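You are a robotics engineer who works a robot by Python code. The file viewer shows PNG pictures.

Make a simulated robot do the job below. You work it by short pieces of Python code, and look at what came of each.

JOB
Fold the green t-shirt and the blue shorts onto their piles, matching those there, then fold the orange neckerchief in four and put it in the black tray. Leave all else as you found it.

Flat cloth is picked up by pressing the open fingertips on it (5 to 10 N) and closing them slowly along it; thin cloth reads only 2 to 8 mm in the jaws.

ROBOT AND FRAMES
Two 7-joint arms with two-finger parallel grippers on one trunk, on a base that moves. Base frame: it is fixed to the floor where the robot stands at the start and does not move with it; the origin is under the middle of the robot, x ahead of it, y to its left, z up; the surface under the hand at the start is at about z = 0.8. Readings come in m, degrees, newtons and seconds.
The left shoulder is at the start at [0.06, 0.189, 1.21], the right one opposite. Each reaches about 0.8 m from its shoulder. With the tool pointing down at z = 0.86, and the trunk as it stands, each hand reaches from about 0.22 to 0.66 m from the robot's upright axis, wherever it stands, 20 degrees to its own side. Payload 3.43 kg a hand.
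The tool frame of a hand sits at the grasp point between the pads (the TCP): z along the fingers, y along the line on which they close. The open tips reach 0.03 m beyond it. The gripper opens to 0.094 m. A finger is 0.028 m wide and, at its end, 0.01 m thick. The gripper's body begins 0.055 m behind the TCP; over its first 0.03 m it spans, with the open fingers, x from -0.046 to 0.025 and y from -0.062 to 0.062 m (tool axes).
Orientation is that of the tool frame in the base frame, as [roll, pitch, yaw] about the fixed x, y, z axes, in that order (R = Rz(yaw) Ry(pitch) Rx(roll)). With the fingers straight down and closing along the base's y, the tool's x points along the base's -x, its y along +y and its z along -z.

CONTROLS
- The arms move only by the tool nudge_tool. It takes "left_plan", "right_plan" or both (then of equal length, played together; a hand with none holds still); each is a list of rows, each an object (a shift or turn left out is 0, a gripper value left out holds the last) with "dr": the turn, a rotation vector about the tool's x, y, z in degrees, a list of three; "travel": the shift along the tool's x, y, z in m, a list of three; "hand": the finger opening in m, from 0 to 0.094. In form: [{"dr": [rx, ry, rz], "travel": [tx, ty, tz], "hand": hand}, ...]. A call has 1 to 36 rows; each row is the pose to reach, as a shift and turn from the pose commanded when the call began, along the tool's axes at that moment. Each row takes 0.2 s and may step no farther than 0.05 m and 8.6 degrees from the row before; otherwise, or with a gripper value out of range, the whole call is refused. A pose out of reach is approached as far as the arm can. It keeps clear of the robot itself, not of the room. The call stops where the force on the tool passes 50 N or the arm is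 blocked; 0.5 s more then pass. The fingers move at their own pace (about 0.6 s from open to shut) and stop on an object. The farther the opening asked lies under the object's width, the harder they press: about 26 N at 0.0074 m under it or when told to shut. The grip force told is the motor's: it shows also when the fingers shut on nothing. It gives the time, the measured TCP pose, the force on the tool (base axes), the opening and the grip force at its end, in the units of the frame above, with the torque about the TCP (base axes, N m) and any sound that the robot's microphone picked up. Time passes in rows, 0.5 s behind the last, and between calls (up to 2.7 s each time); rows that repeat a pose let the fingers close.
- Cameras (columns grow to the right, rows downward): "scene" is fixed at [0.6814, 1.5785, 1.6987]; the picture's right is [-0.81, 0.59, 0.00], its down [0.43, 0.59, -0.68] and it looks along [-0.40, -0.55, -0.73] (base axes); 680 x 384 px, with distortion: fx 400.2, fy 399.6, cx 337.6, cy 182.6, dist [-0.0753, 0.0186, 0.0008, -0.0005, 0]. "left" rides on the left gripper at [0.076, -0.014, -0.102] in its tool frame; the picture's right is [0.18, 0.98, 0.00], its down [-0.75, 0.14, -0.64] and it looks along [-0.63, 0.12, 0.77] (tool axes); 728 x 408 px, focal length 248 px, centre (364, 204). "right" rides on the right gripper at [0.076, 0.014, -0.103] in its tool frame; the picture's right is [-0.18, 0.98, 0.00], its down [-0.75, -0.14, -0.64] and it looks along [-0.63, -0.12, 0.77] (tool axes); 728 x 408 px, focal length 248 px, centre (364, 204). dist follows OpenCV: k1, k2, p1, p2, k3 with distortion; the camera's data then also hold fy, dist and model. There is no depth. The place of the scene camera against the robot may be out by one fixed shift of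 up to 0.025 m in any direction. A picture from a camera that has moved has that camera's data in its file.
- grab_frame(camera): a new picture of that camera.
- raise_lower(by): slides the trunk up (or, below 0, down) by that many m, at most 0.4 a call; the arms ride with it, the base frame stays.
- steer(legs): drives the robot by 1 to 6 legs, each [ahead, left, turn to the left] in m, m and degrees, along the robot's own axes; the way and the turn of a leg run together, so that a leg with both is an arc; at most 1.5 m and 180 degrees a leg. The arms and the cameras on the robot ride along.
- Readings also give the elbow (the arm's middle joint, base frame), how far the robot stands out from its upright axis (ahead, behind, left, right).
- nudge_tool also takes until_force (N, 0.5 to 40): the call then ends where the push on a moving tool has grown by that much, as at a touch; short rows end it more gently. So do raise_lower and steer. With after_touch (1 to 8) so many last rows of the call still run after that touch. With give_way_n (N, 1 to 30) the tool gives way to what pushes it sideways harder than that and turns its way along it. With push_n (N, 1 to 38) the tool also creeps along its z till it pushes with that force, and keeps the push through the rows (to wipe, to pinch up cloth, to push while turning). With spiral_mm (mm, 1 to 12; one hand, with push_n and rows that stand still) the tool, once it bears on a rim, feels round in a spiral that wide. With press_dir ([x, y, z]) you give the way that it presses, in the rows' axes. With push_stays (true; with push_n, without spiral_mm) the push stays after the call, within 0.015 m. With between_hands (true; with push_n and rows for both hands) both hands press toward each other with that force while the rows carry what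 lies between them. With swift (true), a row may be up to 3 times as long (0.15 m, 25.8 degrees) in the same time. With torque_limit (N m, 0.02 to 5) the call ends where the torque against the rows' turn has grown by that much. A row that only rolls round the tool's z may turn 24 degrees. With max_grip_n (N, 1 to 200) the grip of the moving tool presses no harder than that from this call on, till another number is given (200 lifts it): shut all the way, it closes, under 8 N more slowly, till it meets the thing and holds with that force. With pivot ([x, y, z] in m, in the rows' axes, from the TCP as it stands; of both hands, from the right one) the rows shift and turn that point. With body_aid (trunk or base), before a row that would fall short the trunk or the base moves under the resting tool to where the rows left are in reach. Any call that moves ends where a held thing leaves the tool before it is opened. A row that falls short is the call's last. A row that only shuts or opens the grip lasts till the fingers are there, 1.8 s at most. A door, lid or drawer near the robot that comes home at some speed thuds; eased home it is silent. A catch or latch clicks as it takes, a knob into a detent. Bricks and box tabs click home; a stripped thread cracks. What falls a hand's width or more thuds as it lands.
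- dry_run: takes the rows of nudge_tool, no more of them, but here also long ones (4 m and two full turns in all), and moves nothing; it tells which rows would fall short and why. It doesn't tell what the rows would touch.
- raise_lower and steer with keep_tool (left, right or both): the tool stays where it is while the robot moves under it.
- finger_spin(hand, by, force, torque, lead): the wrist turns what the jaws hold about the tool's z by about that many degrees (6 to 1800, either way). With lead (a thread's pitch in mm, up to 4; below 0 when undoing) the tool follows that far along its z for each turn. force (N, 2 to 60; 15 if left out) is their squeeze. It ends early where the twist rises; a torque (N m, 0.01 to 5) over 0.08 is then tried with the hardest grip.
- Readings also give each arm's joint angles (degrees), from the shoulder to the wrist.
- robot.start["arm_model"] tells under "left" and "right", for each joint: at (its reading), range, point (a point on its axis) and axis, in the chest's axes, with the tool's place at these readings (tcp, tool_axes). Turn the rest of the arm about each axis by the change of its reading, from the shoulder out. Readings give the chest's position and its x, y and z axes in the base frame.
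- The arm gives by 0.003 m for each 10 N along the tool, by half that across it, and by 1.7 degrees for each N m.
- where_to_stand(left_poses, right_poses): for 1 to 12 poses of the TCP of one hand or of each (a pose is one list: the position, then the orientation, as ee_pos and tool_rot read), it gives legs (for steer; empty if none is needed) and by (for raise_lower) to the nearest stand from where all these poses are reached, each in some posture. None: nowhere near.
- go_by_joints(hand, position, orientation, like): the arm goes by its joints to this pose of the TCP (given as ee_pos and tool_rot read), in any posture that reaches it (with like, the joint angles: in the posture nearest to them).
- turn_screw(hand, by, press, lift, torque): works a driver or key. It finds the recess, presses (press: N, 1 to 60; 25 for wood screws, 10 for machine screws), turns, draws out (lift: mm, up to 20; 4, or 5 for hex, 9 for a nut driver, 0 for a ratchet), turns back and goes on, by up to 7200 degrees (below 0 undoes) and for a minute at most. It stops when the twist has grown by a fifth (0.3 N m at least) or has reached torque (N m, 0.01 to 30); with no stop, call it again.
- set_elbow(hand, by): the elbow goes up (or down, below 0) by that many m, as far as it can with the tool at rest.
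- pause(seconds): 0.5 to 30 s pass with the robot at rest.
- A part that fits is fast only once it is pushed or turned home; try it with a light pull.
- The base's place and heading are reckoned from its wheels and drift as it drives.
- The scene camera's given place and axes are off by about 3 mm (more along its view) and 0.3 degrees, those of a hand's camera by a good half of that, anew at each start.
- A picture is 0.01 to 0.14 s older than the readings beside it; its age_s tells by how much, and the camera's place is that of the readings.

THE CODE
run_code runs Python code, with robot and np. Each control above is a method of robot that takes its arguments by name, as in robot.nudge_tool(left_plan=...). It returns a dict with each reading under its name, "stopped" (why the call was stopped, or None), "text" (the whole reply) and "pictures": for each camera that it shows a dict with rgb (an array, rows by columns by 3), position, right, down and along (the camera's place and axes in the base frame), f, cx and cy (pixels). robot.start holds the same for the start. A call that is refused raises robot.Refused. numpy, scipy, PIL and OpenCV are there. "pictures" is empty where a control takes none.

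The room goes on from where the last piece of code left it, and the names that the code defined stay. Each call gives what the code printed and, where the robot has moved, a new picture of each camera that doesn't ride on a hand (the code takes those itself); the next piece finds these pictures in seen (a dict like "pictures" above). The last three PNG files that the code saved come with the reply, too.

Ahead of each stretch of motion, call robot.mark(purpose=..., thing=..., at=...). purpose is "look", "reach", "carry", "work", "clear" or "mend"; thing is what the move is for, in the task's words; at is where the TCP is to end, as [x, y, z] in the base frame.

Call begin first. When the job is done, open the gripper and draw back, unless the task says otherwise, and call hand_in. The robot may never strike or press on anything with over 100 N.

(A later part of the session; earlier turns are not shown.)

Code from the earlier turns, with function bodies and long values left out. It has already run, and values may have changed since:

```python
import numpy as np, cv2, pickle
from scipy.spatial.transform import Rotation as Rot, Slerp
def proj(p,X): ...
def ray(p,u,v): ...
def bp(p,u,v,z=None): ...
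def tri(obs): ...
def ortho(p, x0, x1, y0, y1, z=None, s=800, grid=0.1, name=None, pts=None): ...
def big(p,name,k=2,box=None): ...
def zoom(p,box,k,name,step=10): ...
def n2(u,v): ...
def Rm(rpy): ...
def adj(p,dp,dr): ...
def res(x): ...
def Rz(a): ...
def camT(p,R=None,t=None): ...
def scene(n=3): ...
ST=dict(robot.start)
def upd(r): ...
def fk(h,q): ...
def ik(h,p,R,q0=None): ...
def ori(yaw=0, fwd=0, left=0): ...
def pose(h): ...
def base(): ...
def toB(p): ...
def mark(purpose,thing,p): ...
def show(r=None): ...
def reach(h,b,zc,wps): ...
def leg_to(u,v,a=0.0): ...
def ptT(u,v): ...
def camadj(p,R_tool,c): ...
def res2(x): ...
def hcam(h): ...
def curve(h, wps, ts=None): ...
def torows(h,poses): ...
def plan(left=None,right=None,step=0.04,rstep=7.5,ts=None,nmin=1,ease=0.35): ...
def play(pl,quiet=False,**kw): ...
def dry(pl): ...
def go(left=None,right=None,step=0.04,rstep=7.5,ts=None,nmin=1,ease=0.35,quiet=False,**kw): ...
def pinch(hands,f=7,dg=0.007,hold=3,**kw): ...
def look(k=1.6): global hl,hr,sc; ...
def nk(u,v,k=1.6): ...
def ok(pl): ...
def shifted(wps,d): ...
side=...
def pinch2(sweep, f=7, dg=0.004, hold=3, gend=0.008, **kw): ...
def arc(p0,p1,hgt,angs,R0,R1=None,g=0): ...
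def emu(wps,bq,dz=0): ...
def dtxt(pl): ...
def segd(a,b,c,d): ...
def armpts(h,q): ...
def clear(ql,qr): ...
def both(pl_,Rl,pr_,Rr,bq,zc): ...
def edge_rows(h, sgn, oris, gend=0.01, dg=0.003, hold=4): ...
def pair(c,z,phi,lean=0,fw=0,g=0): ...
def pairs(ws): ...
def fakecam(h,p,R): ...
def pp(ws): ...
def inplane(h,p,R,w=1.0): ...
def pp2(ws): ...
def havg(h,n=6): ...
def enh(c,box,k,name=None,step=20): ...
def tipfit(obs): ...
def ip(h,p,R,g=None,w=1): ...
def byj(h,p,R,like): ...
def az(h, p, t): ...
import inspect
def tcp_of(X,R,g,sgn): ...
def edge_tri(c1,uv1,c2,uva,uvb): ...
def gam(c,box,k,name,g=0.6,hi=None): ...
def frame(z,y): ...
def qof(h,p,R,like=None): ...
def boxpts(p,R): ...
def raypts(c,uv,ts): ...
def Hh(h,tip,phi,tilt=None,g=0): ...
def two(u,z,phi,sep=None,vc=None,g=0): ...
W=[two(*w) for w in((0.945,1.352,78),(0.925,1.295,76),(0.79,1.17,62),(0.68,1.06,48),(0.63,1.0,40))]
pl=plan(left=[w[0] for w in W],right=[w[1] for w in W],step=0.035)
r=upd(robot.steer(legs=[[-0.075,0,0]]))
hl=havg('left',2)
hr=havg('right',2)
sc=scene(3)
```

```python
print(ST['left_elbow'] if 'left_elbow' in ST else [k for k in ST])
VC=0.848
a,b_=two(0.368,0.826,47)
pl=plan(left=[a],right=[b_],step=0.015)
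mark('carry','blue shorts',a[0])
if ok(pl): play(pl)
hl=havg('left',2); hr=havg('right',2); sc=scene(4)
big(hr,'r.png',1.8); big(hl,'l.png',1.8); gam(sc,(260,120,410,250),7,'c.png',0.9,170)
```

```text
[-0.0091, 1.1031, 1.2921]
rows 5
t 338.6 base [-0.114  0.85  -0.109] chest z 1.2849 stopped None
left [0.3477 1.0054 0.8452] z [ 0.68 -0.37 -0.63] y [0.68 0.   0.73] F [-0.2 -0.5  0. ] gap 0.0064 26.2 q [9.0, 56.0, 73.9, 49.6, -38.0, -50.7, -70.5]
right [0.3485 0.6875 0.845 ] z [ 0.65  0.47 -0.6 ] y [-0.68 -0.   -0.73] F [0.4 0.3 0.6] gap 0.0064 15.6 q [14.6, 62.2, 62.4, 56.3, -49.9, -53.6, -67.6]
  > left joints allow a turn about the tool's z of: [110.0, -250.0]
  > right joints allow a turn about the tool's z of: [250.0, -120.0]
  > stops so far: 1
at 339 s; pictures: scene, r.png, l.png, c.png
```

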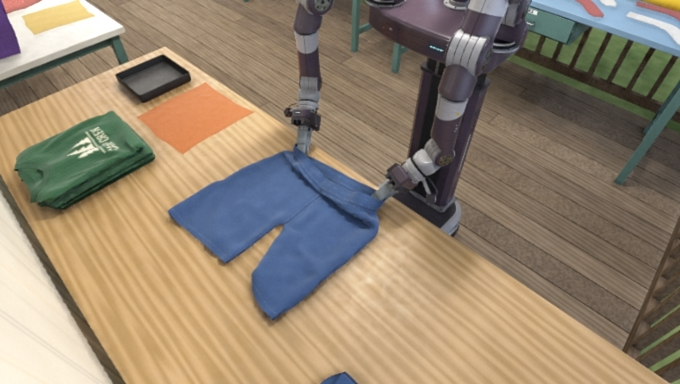

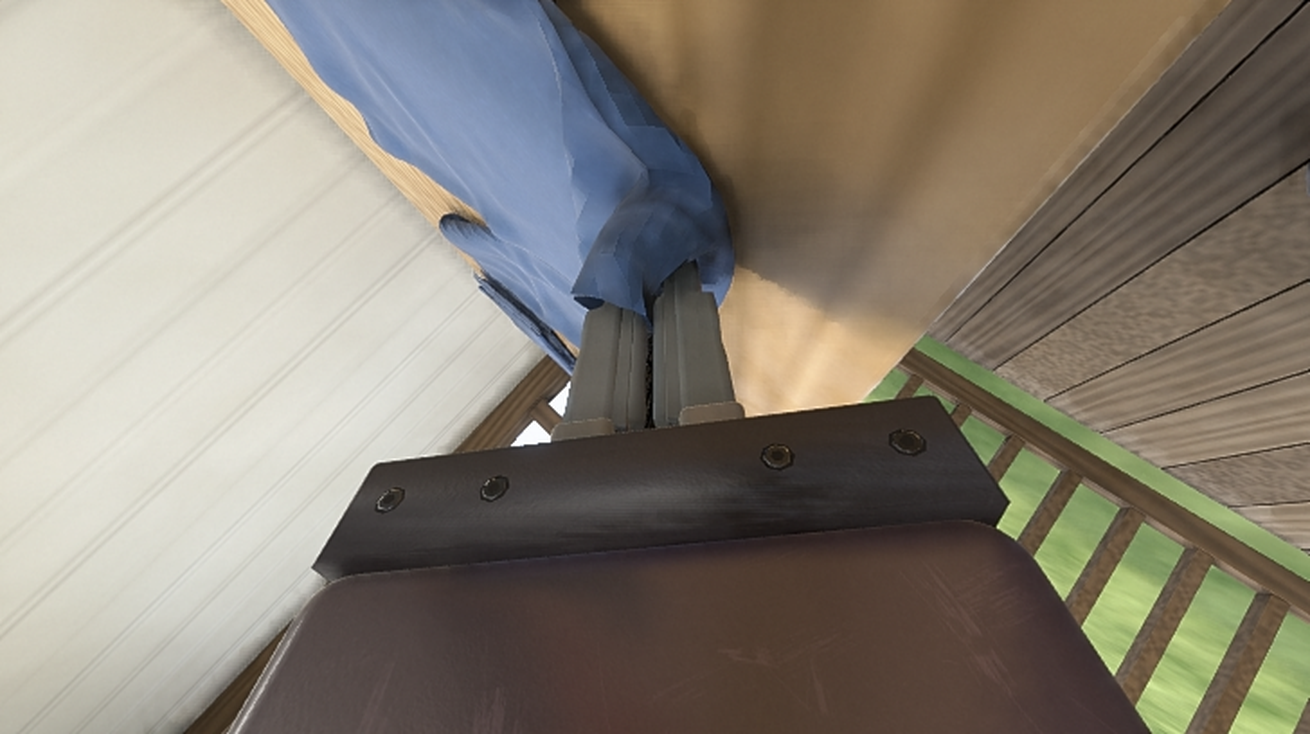

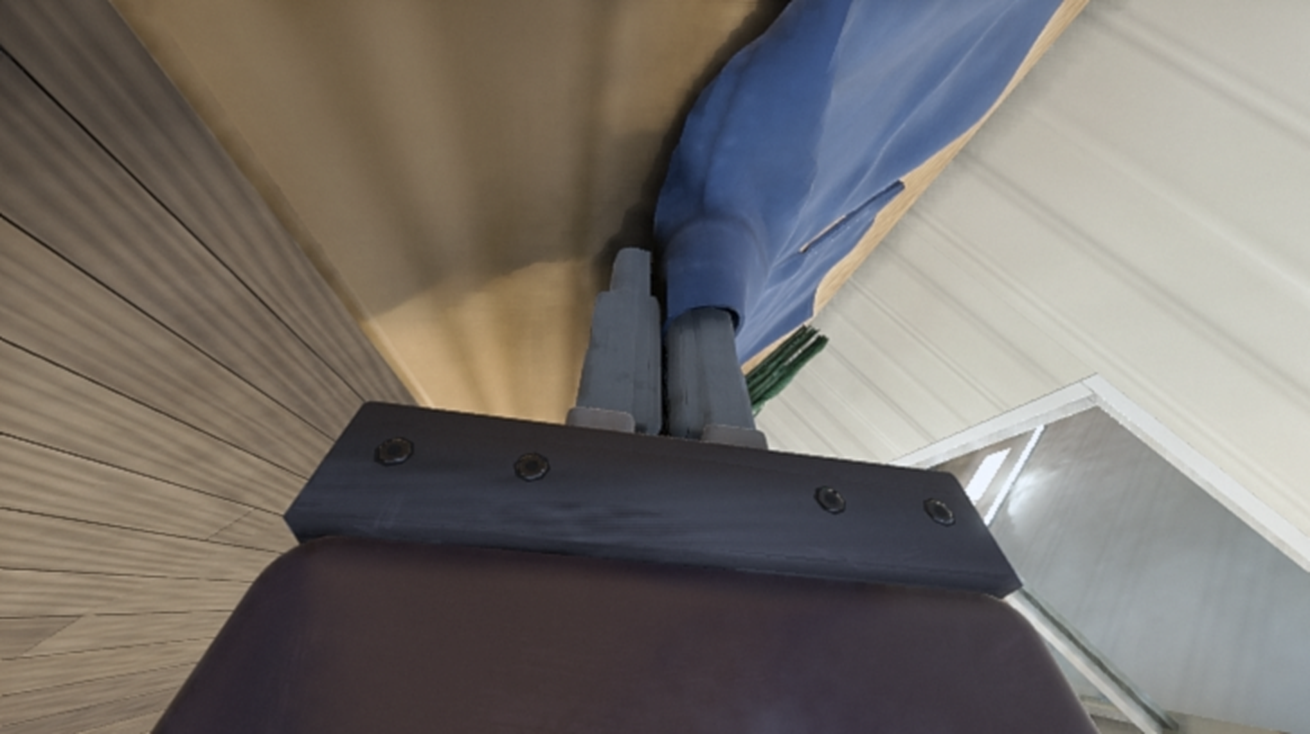

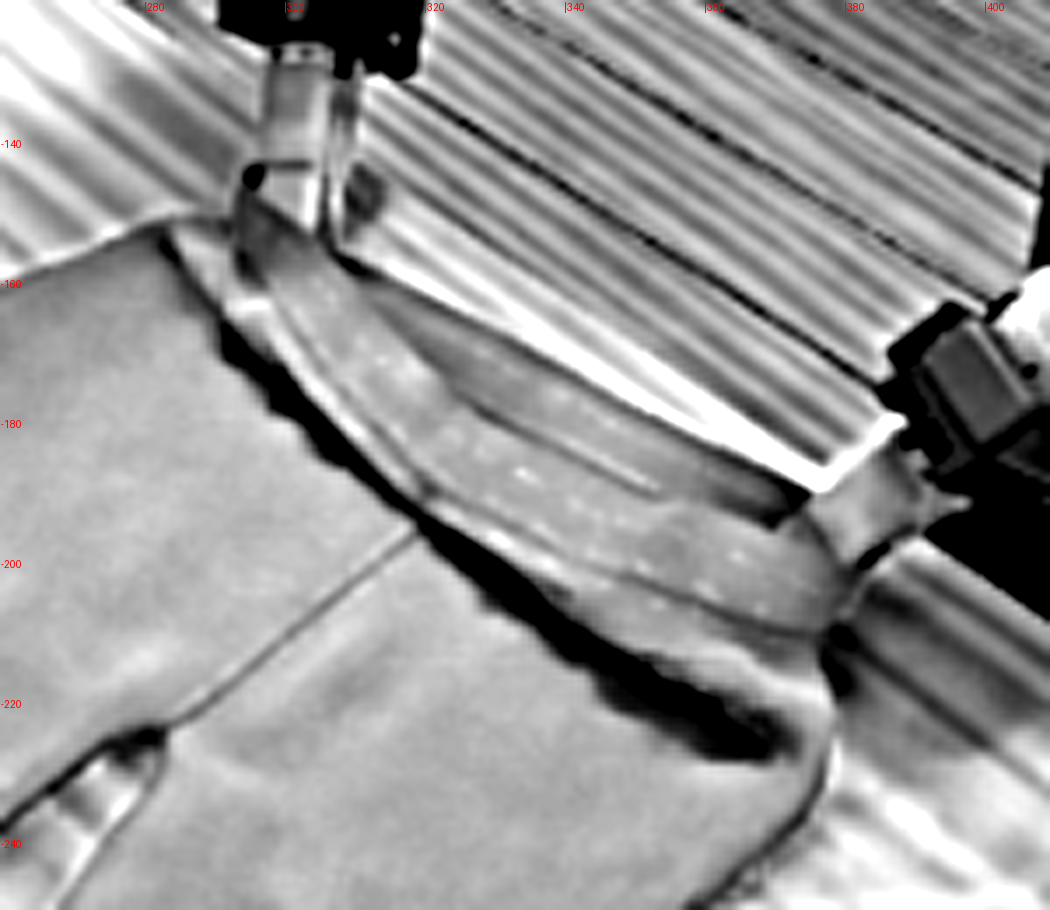

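```python
mark('carry','blue shorts',pose('left')[0]+[-0.04,0,0])
r=upd(robot.steer(legs=[[-0.04,0,0]])); show(r)
hl=havg('left',2); hr=havg('right',2); sc=scene(4)
ortho(sc,0.25,0.85,0.5,1.2,z=0.81,s=1400,name='o.png'); big(hr,'r.png',1.8); gam(sc,(260,110,420,250),7,'c.png',0.9,170)
```

```text
t 340.5 base [-0.159  0.85  -0.009] chest z 1.285 stopped None
left [0.3076 1.0053 0.8456] z [ 0.68 -0.37 -0.63] y [0.68 0.   0.73] F [-0.6 -0.3  0. ] gap 0.0064 26.5 q [9.0, 56.1, 73.9, 49.6, -38.1, -50.6, -70.4]
right [0.3085 0.6876 0.8447] z [ 0.65  0.47 -0.6 ] y [-0.68 -0.   -0.73] F [ 0.4  0.  -0.7] gap 0.0064 16.6 q [14.5, 62.4, 62.3, 56.2, -49.9, -53.5, -67.5]
  > stops so far: 1
at 341 s; pictures: scene, o.png, r.png, c.png
```

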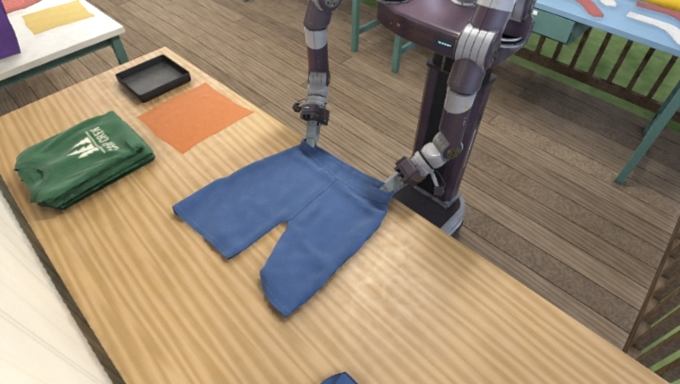

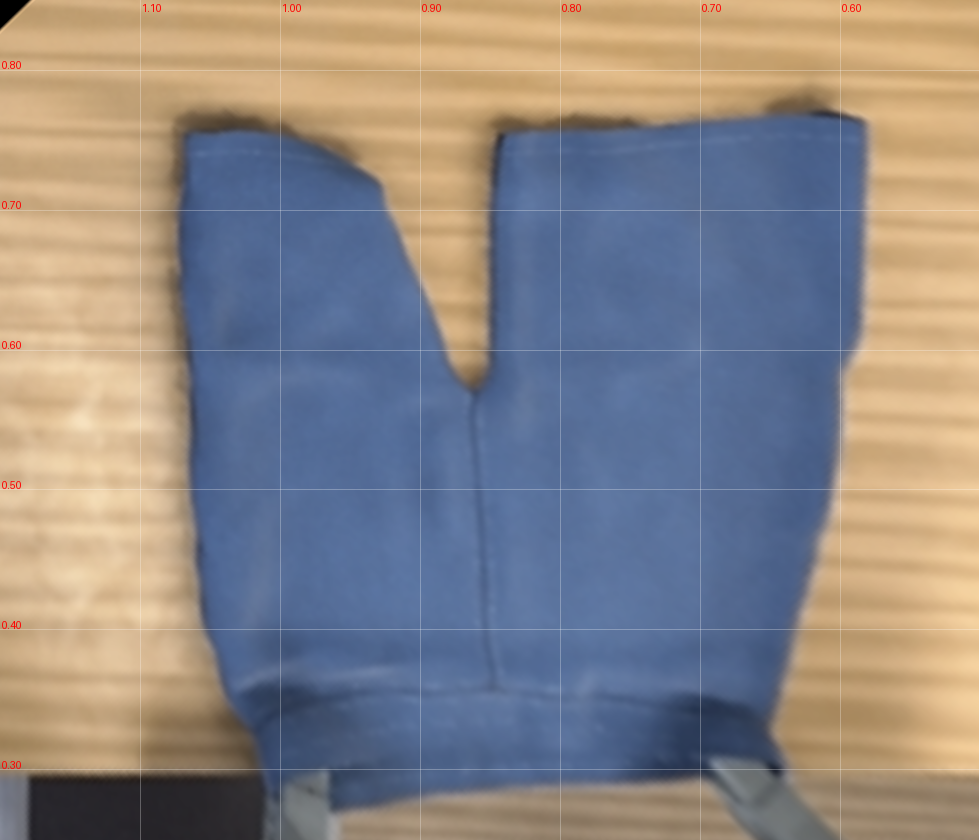

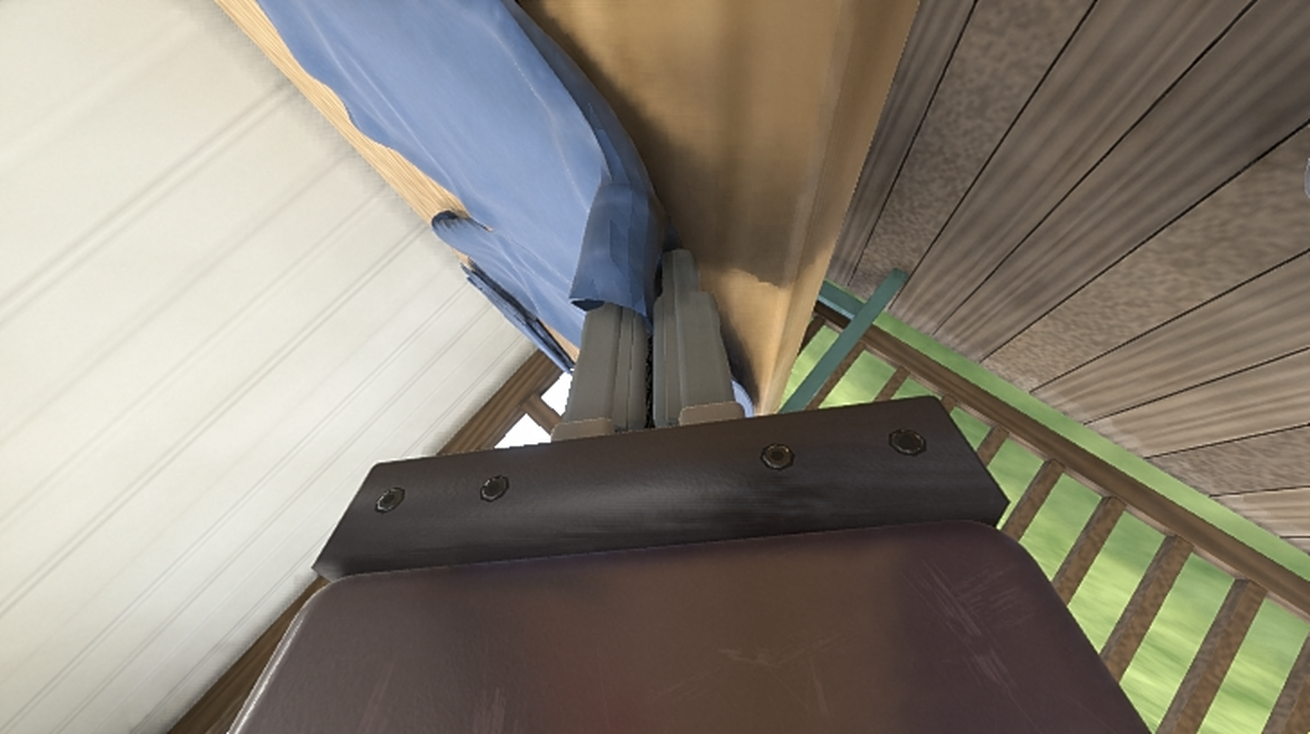

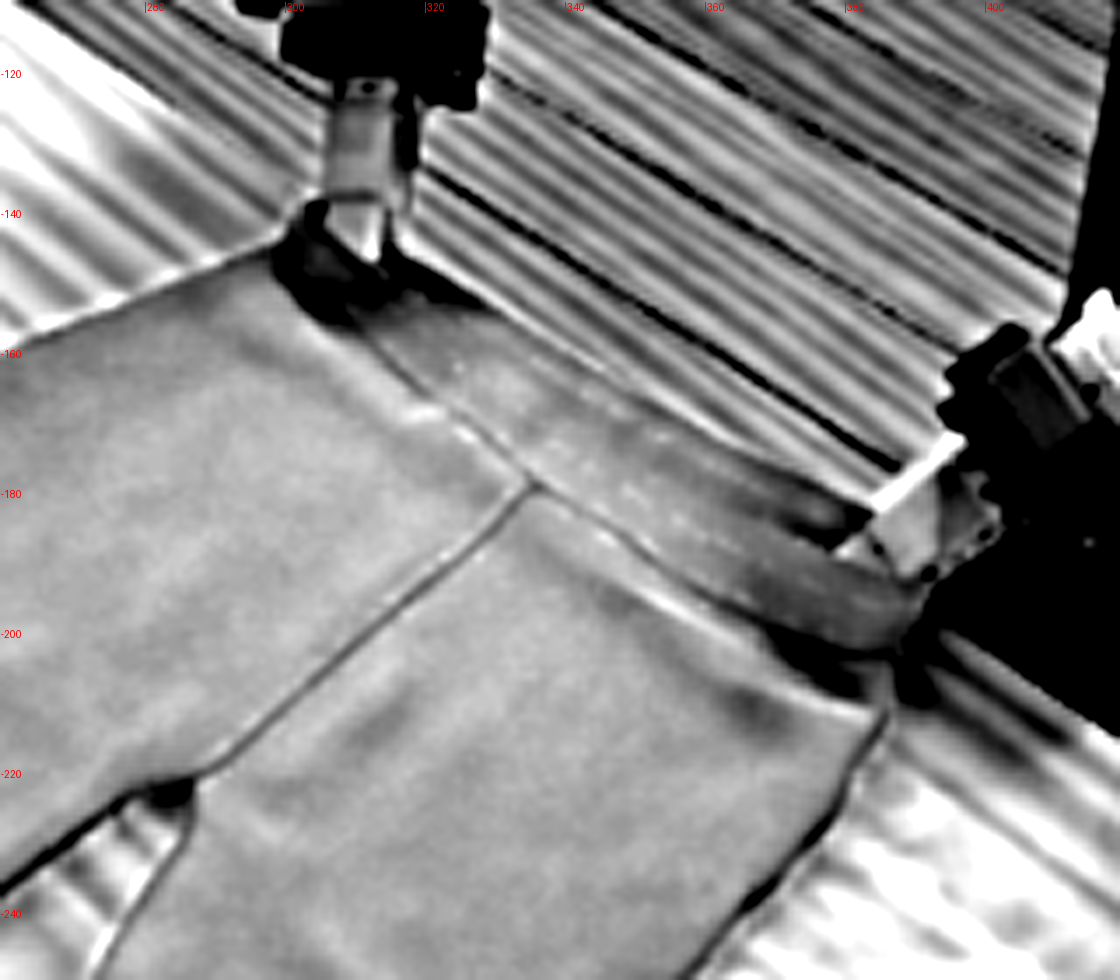

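```python
zc=ST['chest position'][2]
def two_at(bq,pl_,Rl,pr_,Rr,zc=zc):
    Rb=Rz(np.radians(bq[2]));o=np.array([bq[0],bq[1],zc])
    ql,e1,_=ik('left',Rb.T@(np.array(pl_)-o),Rb.T@Rl,[0,40,30,90,0,20,0]);qr,e2,_=ik('right',Rb.T@(np.array(pr_)-o),Rb.T@Rr,[0,60,20,60,0,35,0])
    return 'L',np.round(ql),round(e1),'R',np.round(qr),round(e2),'clear %.2f'%clear(ql,qr),'Lb',np.round(Rb.T@(np.array(pl_)-o),2)
for bq in((0.15,0.78,55),(0.12,0.78,50),(0.10,0.80,45),(0.08,0.82,40)):
    print(bq)
    print('  start',*two_at(bq,(0.335,1.01,0.84),ori(0,0,-8),(0.735,1.05,0.845),ori(0,0,-14)))
    print('  up   ',*two_at(bq,(0.335,0.96,0.97),ori(0,0,-8),(0.735,1.0,0.98),ori(0,0,-8)))
    b2=(bq[0],bq[1]-0.30,bq[2])
    print('  end  ',*two_at(b2,(0.335,0.665,0.85),ori(0,0,25),(0.735,0.65,0.85),ori(0,0,25)))
```

```text
(0.15, 0.78, 55)
  start L [-36.  44.  70.  56.  32.  14. -50.] 0 R [ 11. 104. -12.  41. -12.  54.  51.] 5 clear 0.25 Lb [ 0.29 -0.02 -0.44]
  up    L [-45.  20.  60.  87.  30.  16. -39.] 0 R [17. 59. 20. 60. -9. 46. 44.] 0 clear 0.23 Lb [ 0.25 -0.05 -0.31]
  end   L [-66.  42.  78.  49. -59.  29.  68.] 0 R [ 35.  62.  53.  39.  56.  29. -30.] 0 clear 0.18 Lb [ 0.26 -0.05 -0.43]
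(0.12, 0.78, 50)
  start L [-34.  47.  65.  58.  32.  15. -47.] 0 R [  8. 107. -12.  33. -12.  54.  49.] 16 clear 0.24 Lb [ 0.31 -0.02 -0.44]
  up    L [-42.  24.  55.  87.  29.  17. -36.] 0 R [13. 73.  4. 54. -8. 54. 42.] 0 clear 0.23 Lb [ 0.28 -0.05 -0.31]
  end   L [-62.  46.  71.  51. -57.  29.  66.] 0 R [ 30.  73.  36.  41.  49.  31. -22.] 0 clear 0.19 Lb [ 0.28 -0.05 -0.43]
(0.1, 0.8, 45)
  start L [-34.  46.  66.  57.  33.  15. -44.] 0 R [  5. 109. -12.  29. -12.  54.  47.] 23 clear 0.23 Lb [ 0.31 -0.02 -0.44]
  up    L [-42.  24.  55.  87.  30.  16. -31.] 0 R [ 10.  83. -12.  59.  -8.  54.  40.] 3 clear 0.21 Lb [ 0.28 -0.05 -0.31]
  end   L [-61.  49.  65.  54. -53.  30.  67.] 0 R [ 26.  80.  25.  39.  44.  35. -18.] 0 clear 0.18 Lb [ 0.28 -0.05 -0.43]
(0.08, 0.82, 40)
  start L [-34.  46.  67.  56.  35.  14. -40.] 0 R [  2. 110. -12.  24. -13.  54.  44.] 31 clear 0.22 Lb [ 0.32 -0.02 -0.44]
  up    L [-42.  25.  54.  87.  30.  16. -27.] 0 R [  7.  85. -12.  54.  -8.  54.  37.] 6 clear 0.20 Lb [ 0.29 -0.06 -0.31]
  end   L [-60.  52.  59.  57. -50.  31.  68.] 0 R [ 23.  90.  14.  35.  38.  40. -12.] 0 clear 0.17 Lb [ 0.29 -0.05 -0.43]
at 341 s; pictures: none, as the robot has not moved
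```

```python
def two_at(bq,pl_,Rl,pr_,Rr,zc=zc):
    Rb=Rz(np.radians(bq[2]));o=np.array([bq[0],bq[1],zc])
    ql,e1,_=ik('left',Rb.T@(np.array(pl_)-o),Rb.T@Rl,[0,50,35,70,0,25,0]);qr,e2,_=ik('right',Rb.T@(np.array(pr_)-o),Rb.T@Rr,[0,50,35,70,0,25,0])
    return 'L',np.round(ql),round(e1),'R',np.round(qr),round(e2),'clear %.2f'%clear(ql,qr),np.round(Rb.T@(np.array(pl_)-o),2)[:2],np.round(Rb.T@(np.array(pr_)-o),2)[:2]
for bq in((0.15,1.25,-55),(0.17,1.27,-55),(0.14,1.24,-45),(0.12,1.18,-40)):
    print(bq)
    print('  start',*two_at(bq,(0.735,1.05,0.845),ori(0,0,-14),(0.335,1.01,0.84),ori(0,0,-8)))
    print('  up   ',*two_at(bq,(0.735,1.0,0.98),ori(0,0,-8),(0.335,0.96,0.97),ori(0,0,-8)))
    b2=(bq[0],bq[1]-0.39,bq[2])
    print('  pre  ',*two_at(b2,(0.735,0.61,0.98),ori(0,0,-8),(0.335,0.57,0.97),ori(0,0,-8)))
    print('  end  ',*two_at(b2,(0.735,0.65,0.85),ori(0,10,12),(0.335,0.665,0.85),ori(0,0,15)))
for bq in((0.19,0.84,55),(0.17,0.86,45),(0.17,0.82,50)):
    print(bq)
    print('  start',*two_at(bq,(0.335,1.01,0.84),ori(0,0,-8),(0.735,1.05,0.845),ori(0,0,-14)))
```

```text
(0.15, 1.25, -55)
  start L [27. 70. 34. 49. 32. 24. -1.] 0 R [-45.  39.  81.  48. -36.  13.  26.] 0 clear 0.26 [0.5  0.36] [0.3  0.01]
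  up    L [20. 54. 26. 61. 12. 35. 26.] 0 R [-36.  21.  60.  83. -31.  15.  11.] 0 clear 0.28 [0.54 0.34] [ 0.34 -0.01]
  pre   L [20. 54. 26. 61. 12. 35. 26.] 0 R [-36.  21.  60.  83. -31.  15.  11.] 0 clear 0.28 [0.54 0.34] [ 0.34 -0.01]
  end   L [ 14.  75.  29.  42. -26.  37.  62.] 0 R [-39.  39.  78.  49.  40.  22. -55.] 0 clear 0.27 [0.51 0.36] [0.27 0.04]
(0.17, 1.27, -55)
  start L [24. 68. 36. 50. 34. 22.  0.] 0 R [-41.  35.  87.  46. -38.  13.  23.] 0 clear 0.28 [0.5  0.34] [ 0.31 -0.01]
  up    L [16. 53. 27. 62. 12. 33. 29.] 0 R [-32.  18.  64.  84. -33.  14.   8.] 0 clear 0.29 [0.55 0.31] [ 0.35 -0.04]
  pre   L [16. 53. 27. 62. 12. 33. 29.] 0 R [-32.  18.  64.  84. -33.  14.   8.] 0 clear 0.29 [0.55 0.31] [ 0.35 -0.04]
  end   L [ 11.  75.  30.  42. -26.  38.  65.] 0 R [-34.  37.  82.  50.  40.  22. -59.] 0 clear 0.28 [0.51 0.33] [0.27 0.01]
(0.14, 1.24, -45)
  start L [16. 78. 24. 45. 26. 29.  6.] 0 R [-40.  34.  90.  45. -37.  13.  31.] 0 clear 0.27 [0.56 0.29] [ 0.3  -0.02]
  up    L [ 9. 62. 20. 53. 10. 41. 28.] 0 R [-30.  13.  69.  84. -33.  14.  17.] 0 clear 0.28 [0.59 0.25] [ 0.34 -0.06]
  pre   L [ 9. 62. 20. 53. 10. 41. 28.] 0 R [-30.  13.  69.  84. -33.  14.  17.] 0 clear 0.28 [0.59 0.25] [ 0.34 -0.06]
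  end   L [  4.  86.  17.  36. -23.  44.  58.] 0 R [-33.  33.  89.  46.  44.  21. -55.] 0 clear 0.26 [0.56 0.28] [0.27 0.01]
(0.12, 1.18, -40)
  start L [17. 80. 22. 43. 25. 32.  1.] 0 R [-48.  36.  86.  48. -34.  14.  41.] 0 clear 0.24 [0.55 0.3 ] [0.27 0.01]
  up    L [10. 62. 21. 53. 11. 42. 22.] 0 R [-38.  12.  70.  84. -31.  16.  29.] 0 clear 0.25 [0.59 0.26] [ 0.31 -0.03]
  pre   L [10. 62. 21. 53. 11. 42. 22.] 0 R [-38.  12.  70.  84. -31.  16.  29.] 0 clear 0.25 [0.59 0.26] [ 0.31 -0.03]
  end   L [  5.  84.  20.  37. -24.  41.  53.] 0 R [-41.  31.  93.  41.  48.  20. -45.] 0 clear 0.24 [0.56 0.29] [0.25 0.04]
(0.19, 0.84, 55)
  start L [-46.  30.  94.  47.  38.  13. -47.] 0 R [ 13.  78.  24.  46. -15.  43.  54.] 0 clear 0.25 [ 0.22 -0.02] [ 0.48 -0.33]
(0.17, 0.86, 45)
  start L [-44.  29.  94.  50.  52.  10. -52.] 0 R [  4.  88.  13.  37. -14.  51.  50.] 0 clear 0.23 [ 0.22 -0.01] [ 0.53 -0.27]
(0.17, 0.82, 50)
  start L [-39.  31.  93.  46.  35.  14. -45.] 0 R [  7.  95.   4.  38. -13.  54.  51.] 0 clear 0.25 [ 0.25 -0.  ] [ 0.54 -0.28]
at 341 s; pictures: none, as the robot has not moved
```

```python
pL,RL=pose('left'); pR,RR=pose('right')
def wd(h,p,R):
    sg=1 if h=='left' else -1
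    R2=Hh(h,(0,0,0),32)[1]
    return [(p+[-0.028,sg*0.008,0.008],R,0.02),(p+[-0.042,sg*0.018,0.05],Slerp([0,1],Rot.from_matrix([R,R2]))(0.5).as_matrix(),0.03),(p+[-0.035,sg*0.025,0.11],R2,0.045)]
pl=plan(left=wd('left',pL,RL),right=wd('right',pR,RR),step=0.025,ts=[0.4,0.7,1])
pl={'left':[(pL,RL,0.02)]*2+[(p,R,max(g,0.02)) for p,R,g in pl['left']],'right':[(pR,RR,0.02)]*2+[(p,R,max(g,0.02)) for p,R,g in pl['right']]}
mark('clear','blue shorts',pl['left'][-1][0])
for i in (4,6,8,-1): print(qof('left',*pl['left'][i][:2]),qof('right',*pl['right'][i][:2]))
if ok(pl): play(pl)
sc=scene(4); ortho(sc,0.25,0.85,0.5,1.2,z=0.81,s=1400,name='o.png')
```

```text
(array([ 11.,  54.,  76.,  52., -39., -53., -72.]), np.float64(0.0)) (array([ 16.,  60.,  65.,  59., -50., -55., -70.]), np.float64(0.0))
(array([ 14.,  44.,  78.,  61., -43., -49., -71.]), np.float64(0.0)) (array([ 18.,  52.,  66.,  67., -53., -52., -68.]), np.float64(0.0))
(array([ 15.,  33.,  73.,  75., -49., -42., -63.]), np.float64(0.0)) (array([ 19.,  41.,  62.,  80., -59., -46., -60.]), np.float64(0.0))
(array([ 14.,  28.,  65.,  84., -55., -36., -55.]), np.float64(0.0)) (array([ 19.,  35.,  56.,  87., -65., -41., -51.]), np.float64(0.0))
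rows 11
t 348.2 base [-0.159  0.85  -0.009] chest z 1.2849 stopped None
left [0.2726 1.0304 0.9555] z [ 0.49 -0.37 -0.79] y [0.85 0.   0.53] F [-0.5  0.1  0. ] gap 0.0455 0.0 q [13.9, 23.9, 70.1, 81.6, -55.2, -35.6, -53.9]
right [0.2736 0.6619 0.9544] z [ 0.47  0.47 -0.75] y [-0.85 -0.01 -0.53] F [ 0.3 -0.2 -0.6] gap 0.0455 0.0 q [19.3, 33.3, 58.7, 85.7, -66.7, -40.5, -50.4]
  > left joints allow a turn about the tool's z of: [130.0, -240.0]
  > right joints allow a turn about the tool's z of: [230.0, -140.0]
  > stops so far: 1
at 348 s; pictures: scene, o.png
```

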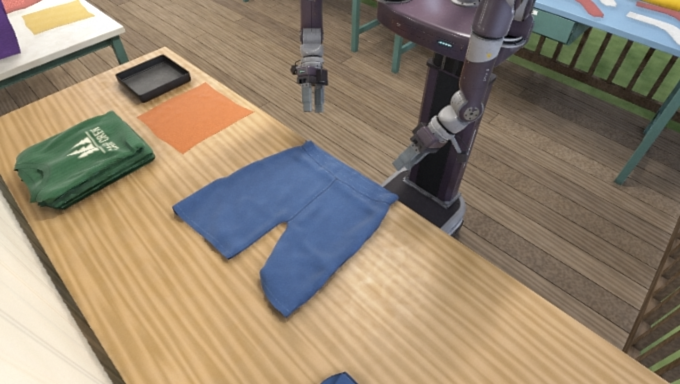

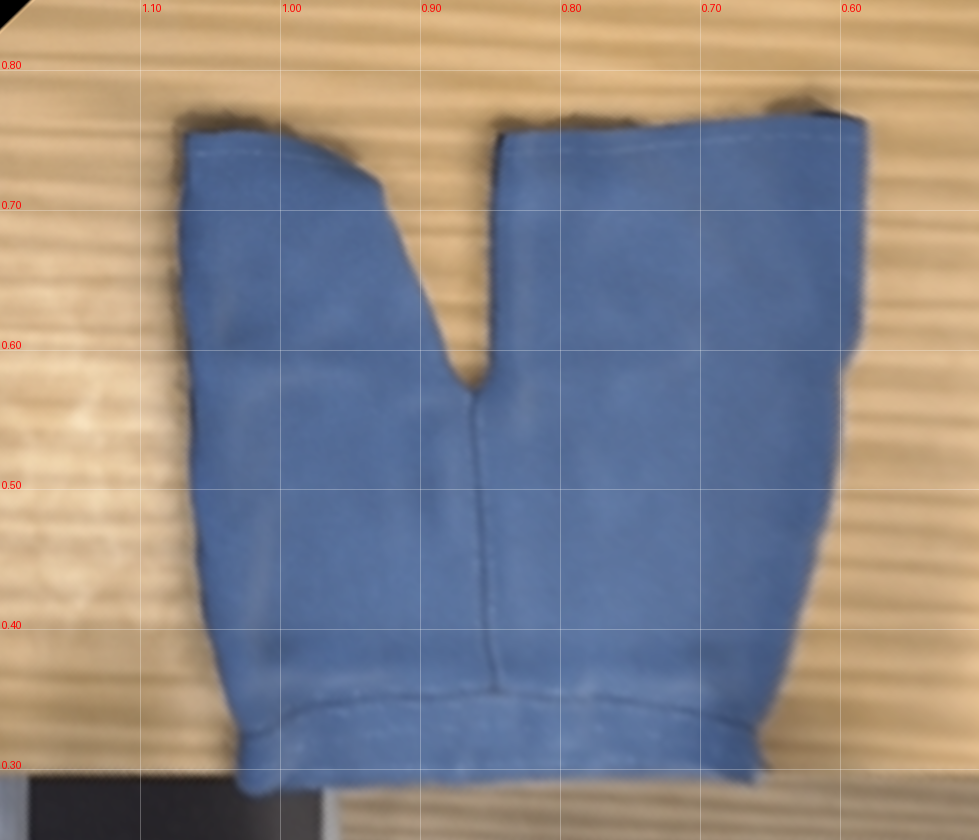

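```python
BQ=(0.115,1.25,-55); scF=sc
hlw=(np.array([0.715,1.065,0.96]),ori(0,0,-12)); hrw=(np.array([0.322,1.02,0.95]),ori(0,0,-6))
print(two_at(BQ,*hlw,*hrw))
el,=emu([hlw],BQ); er,=emu([hrw],BQ)
b=base(); Rb=Rz(np.radians(b[2]))
def jpath(h,p,R,like):
    b=base(); Rb=Rz(np.radians(b[2])); q,e_=qof(h,p,R,like); q0=np.array(ST[h+'_joint angles'])
    return q,np.round([Rb@fk(h,q0+(q-q0)*s)[0]+[b[0],b[1],ST['chest position'][2]] for s in np.linspace(0,1,6)],2)
ql,P=jpath('left',*el,[25,55,28,60,15,32,20]); print(ql,P.tolist())
qr,P=jpath('right',*er,[-40,25,60,80,-25,15,15]); print(qr,P.tolist())
```

```text
('L', array([29., 51., 32., 64., 23., 29.,  6.]), 0, 'R', array([-46.,  27.,  57.,  82., -25.,  14.,  15.]), 0, 'clear 0.25', array([0.5 , 0.39]), array([0.31, 0.04]))
[29. 50. 33. 63. 23. 29.  7.] [[0.27, 1.03, 0.96], [0.31, 1.11, 0.95], [0.32, 1.18, 0.95], [0.33, 1.22, 0.95], [0.33, 1.24, 0.96], [0.35, 1.24, 0.97]]
[-46.  26.  59.  80. -24.  15.  14.] [[0.27, 0.66, 0.96], [0.28, 0.7, 0.94], [0.27, 0.75, 0.94], [0.24, 0.8, 0.94], [0.21, 0.85, 0.94], [0.15, 0.89, 0.95]]
at 348 s; pictures: none, as the robot has not moved
```

```python
mark('reach','blue shorts, left edge',(0.735,1.05,0.845))
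byj('left',*el,list(ql)); byj('right',*er,list(qr))
r=upd(robot.steer(legs=[leg_to(*BQ)])); show(r)
hl=havg('left',4); hr=havg('right',4); sc=scene(4)
big(hl,'l.png',2); big(hr,'r.png',2); big(sc,'s.png',2)
```

```text
ik [29. 50. 33. 63. 23. 29.  7.] 0.0
t 350.1 base [-0.159  0.85  -0.009] chest z 1.2888 stopped None
left [0.3374 1.235  0.9589] z [ 0.17 -0.12 -0.98] y [-0.8   0.56 -0.21] F [-0.3 -0.   0.1] gap 0.0455 0.1 q [28.8, 49.3, 35.7, 63.1, 23.1, 28.4, 6.4]
right [0.2739 0.6631 0.9548] z [ 0.47  0.47 -0.75] y [-0.85 -0.   -0.53] F [ 0.  -0.3 -0.3] gap 0.0455 0.1 q [19.3, 33.6, 59.6, 84.6, -66.6, -40.7, -50.5]
  > stops so far: 1
ik [-46.  27.  59.  79. -24.  15.  14.] 0.0
t 353.0 base [-0.159  0.85  -0.009] chest z 1.2853 stopped None
left [0.3373 1.2364 0.9591] z [ 0.17 -0.12 -0.98] y [-0.8   0.56 -0.21] F [-0.4 -0.   0. ] gap 0.0455 0.1 q [28.8, 48.6, 35.6, 63.6, 22.9, 28.5, 6.3]
right [0.1491 0.8872 0.95  ] z [ 0.08 -0.06 -0.99] y [-0.82  0.57 -0.1 ] F [ 0.6 -0.1  0.2] gap 0.0455 0.0 q [-45.9, 24.5, 60.9, 80.2, -23.2, 14.7, 13.3]
  > stops so far: 1
t 355.9 base [  0.118   1.247 -57.109] chest z 1.2853 stopped None
left [0.7071 1.0407 0.9584] z [-0.01 -0.21 -0.98] y [ 0.03  0.98 -0.21] F [0.2 0.3 0.2] gap 0.0455 0.1 q [28.7, 48.5, 35.6, 63.8, 22.7, 28.5, 6.6]
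right [0.3118 1.0087 0.9503] z [-0.01 -0.1  -0.99] y [ 0.03  0.99 -0.1 ] F [ 0.1 -0.3 -0.2] gap 0.0455 0.0 q [-45.8, 24.2, 61.1, 80.4, -23.4, 14.5, 13.4]
  > stops so far: 1
at 356 s; pictures: scene, l.png, r.png, s.png
```

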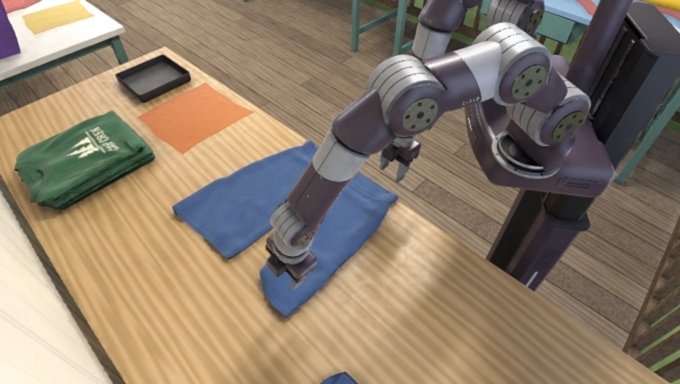

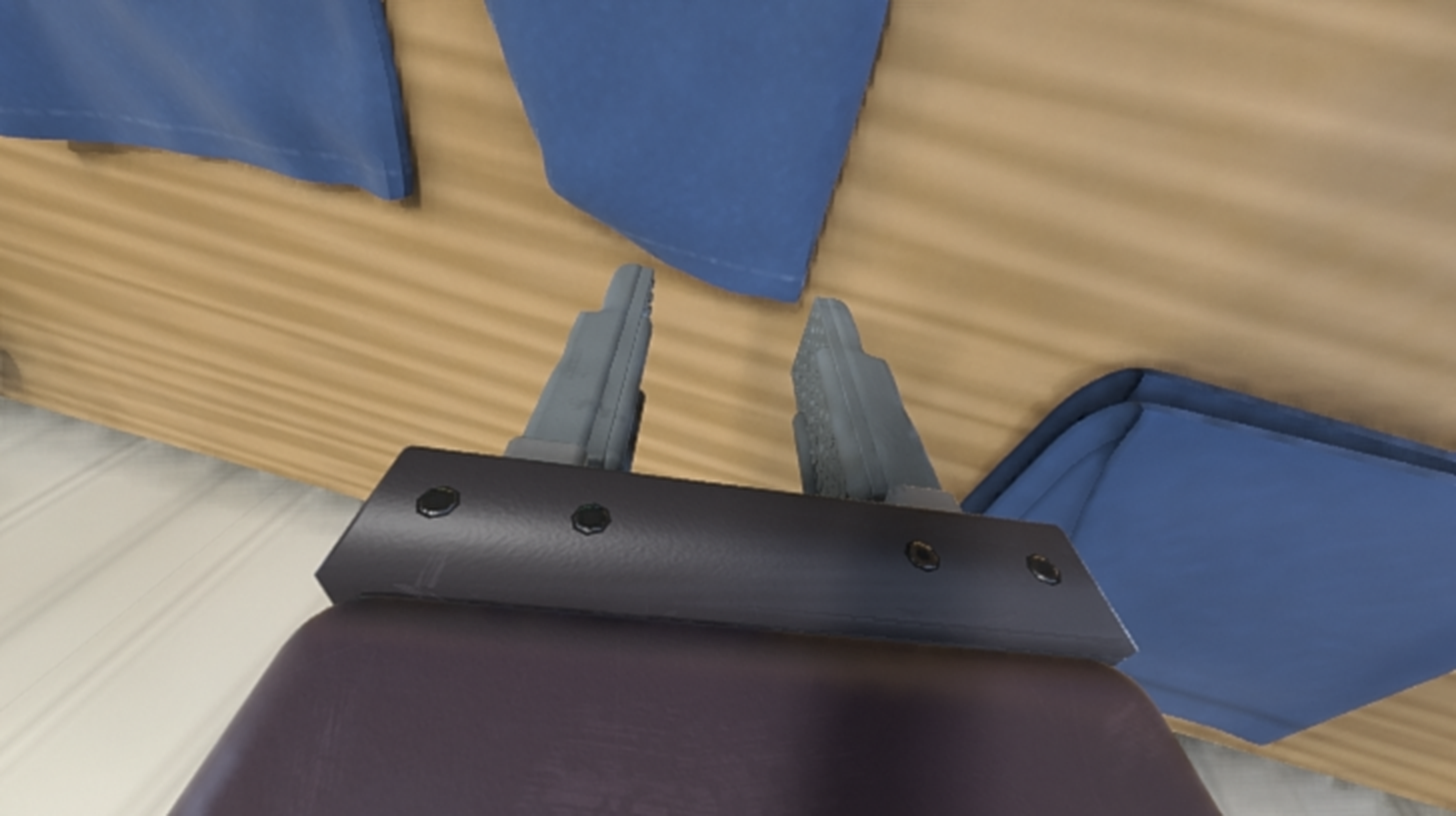

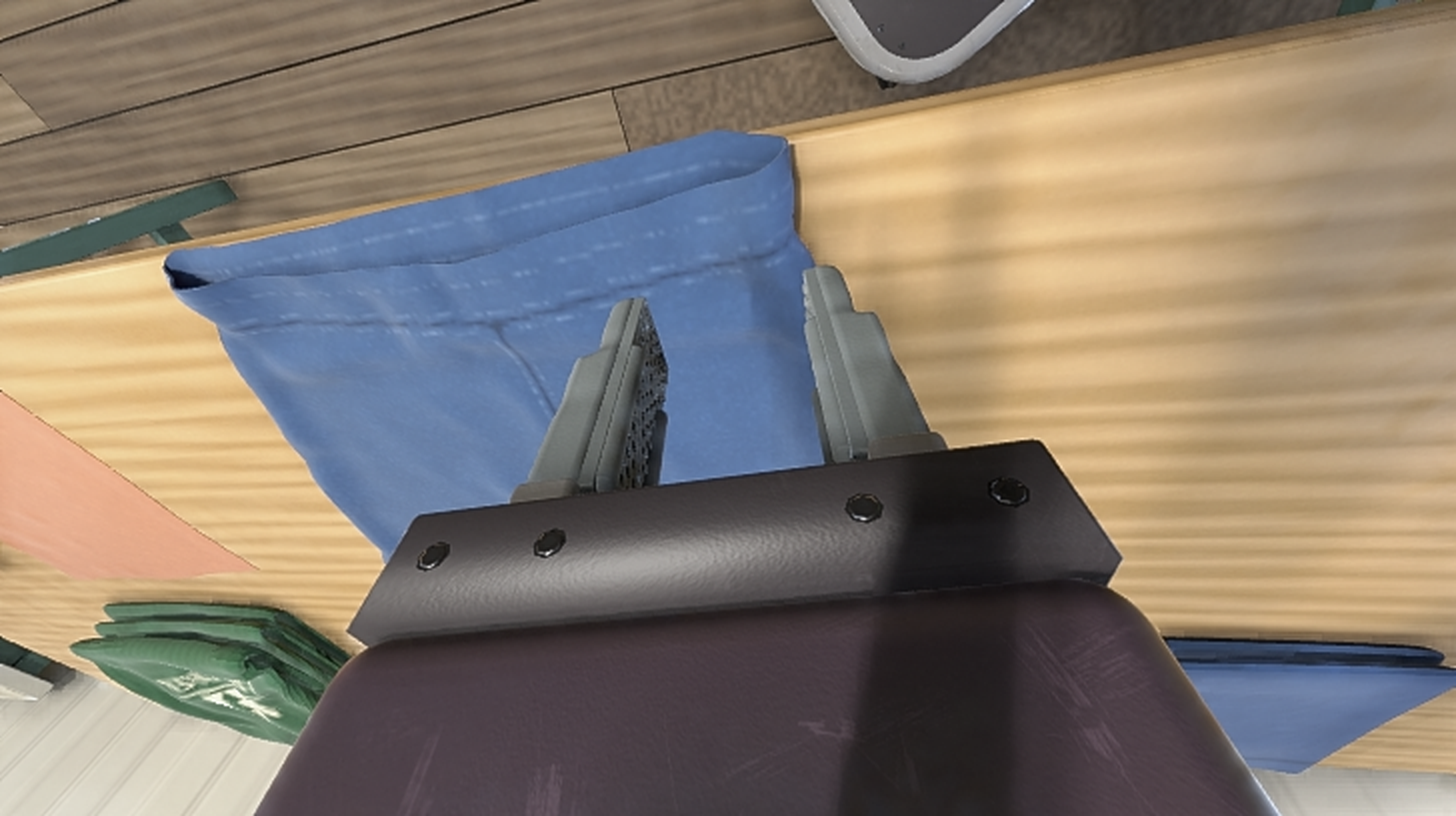

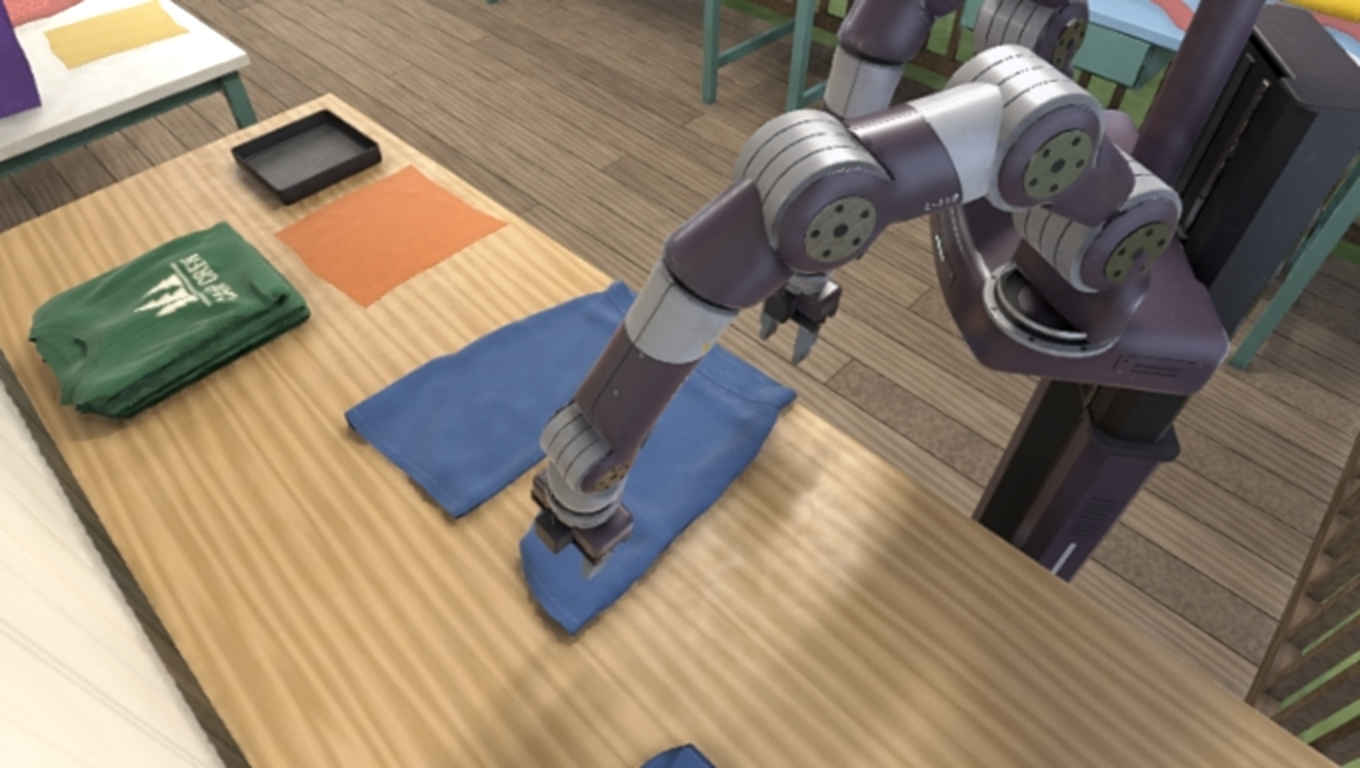

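```python
side([ortho(hl,0.6,1.12,0.55,1.6,z=0.815,s=1200)],'a.png')
side([ortho(hr,0.22,0.62,0.55,1.2,z=0.81,s=1500)],'b.png')
print('hem L',bp(hl,399,151,0.82),bp(scF,286.5,317,0.82))
print('hem Rin',bp(hl,197,100,0.81),bp(scF,228,259,0.81))
print('dog',bp(hl,274.5,92,0.815),bp(scF,260,272,0.815))
print('waist L',bp(hr,394,70,0.82),bp(scF,398.5,198,0.82))
print('waist R',bp(hr,82,131,0.815),bp(scF,309.5,141,0.815))
print('seam',bp(hr,248,162,0.812),bp(scF,335.5,179,0.812))
print('neck far-left',bp(hr,129,285,0.805),bp(scF,183,153.5,0.805))
gam(sc,(250,270,330,330),10,'c.png',0.9,170)
```

```text
hem L [0.74697956 1.05633407 0.82      ] [0.75551068 1.07245438 0.82      ]
hem Rin [0.74740662 0.81986178 0.81      ] [0.75418813 0.84349523 0.81      ]
dog [0.7174388  0.91837238 0.815     ] [0.72208526 0.93499386 0.815     ]
waist L [0.28118644 1.02296836 0.82      ] [0.29593341 1.03559079 0.82      ]
waist R [0.27669746 0.65411496 0.815     ] [0.29850878 0.66790255 0.815     ]
seam [0.34837374 0.83726729 0.812     ] [0.36160155 0.84789487 0.812     ]
neck far-left [0.60995077 0.36626884 0.805     ] [0.61906612 0.40355423 0.805     ]
at 356 s; pictures: a.png, b.png, c.png
```

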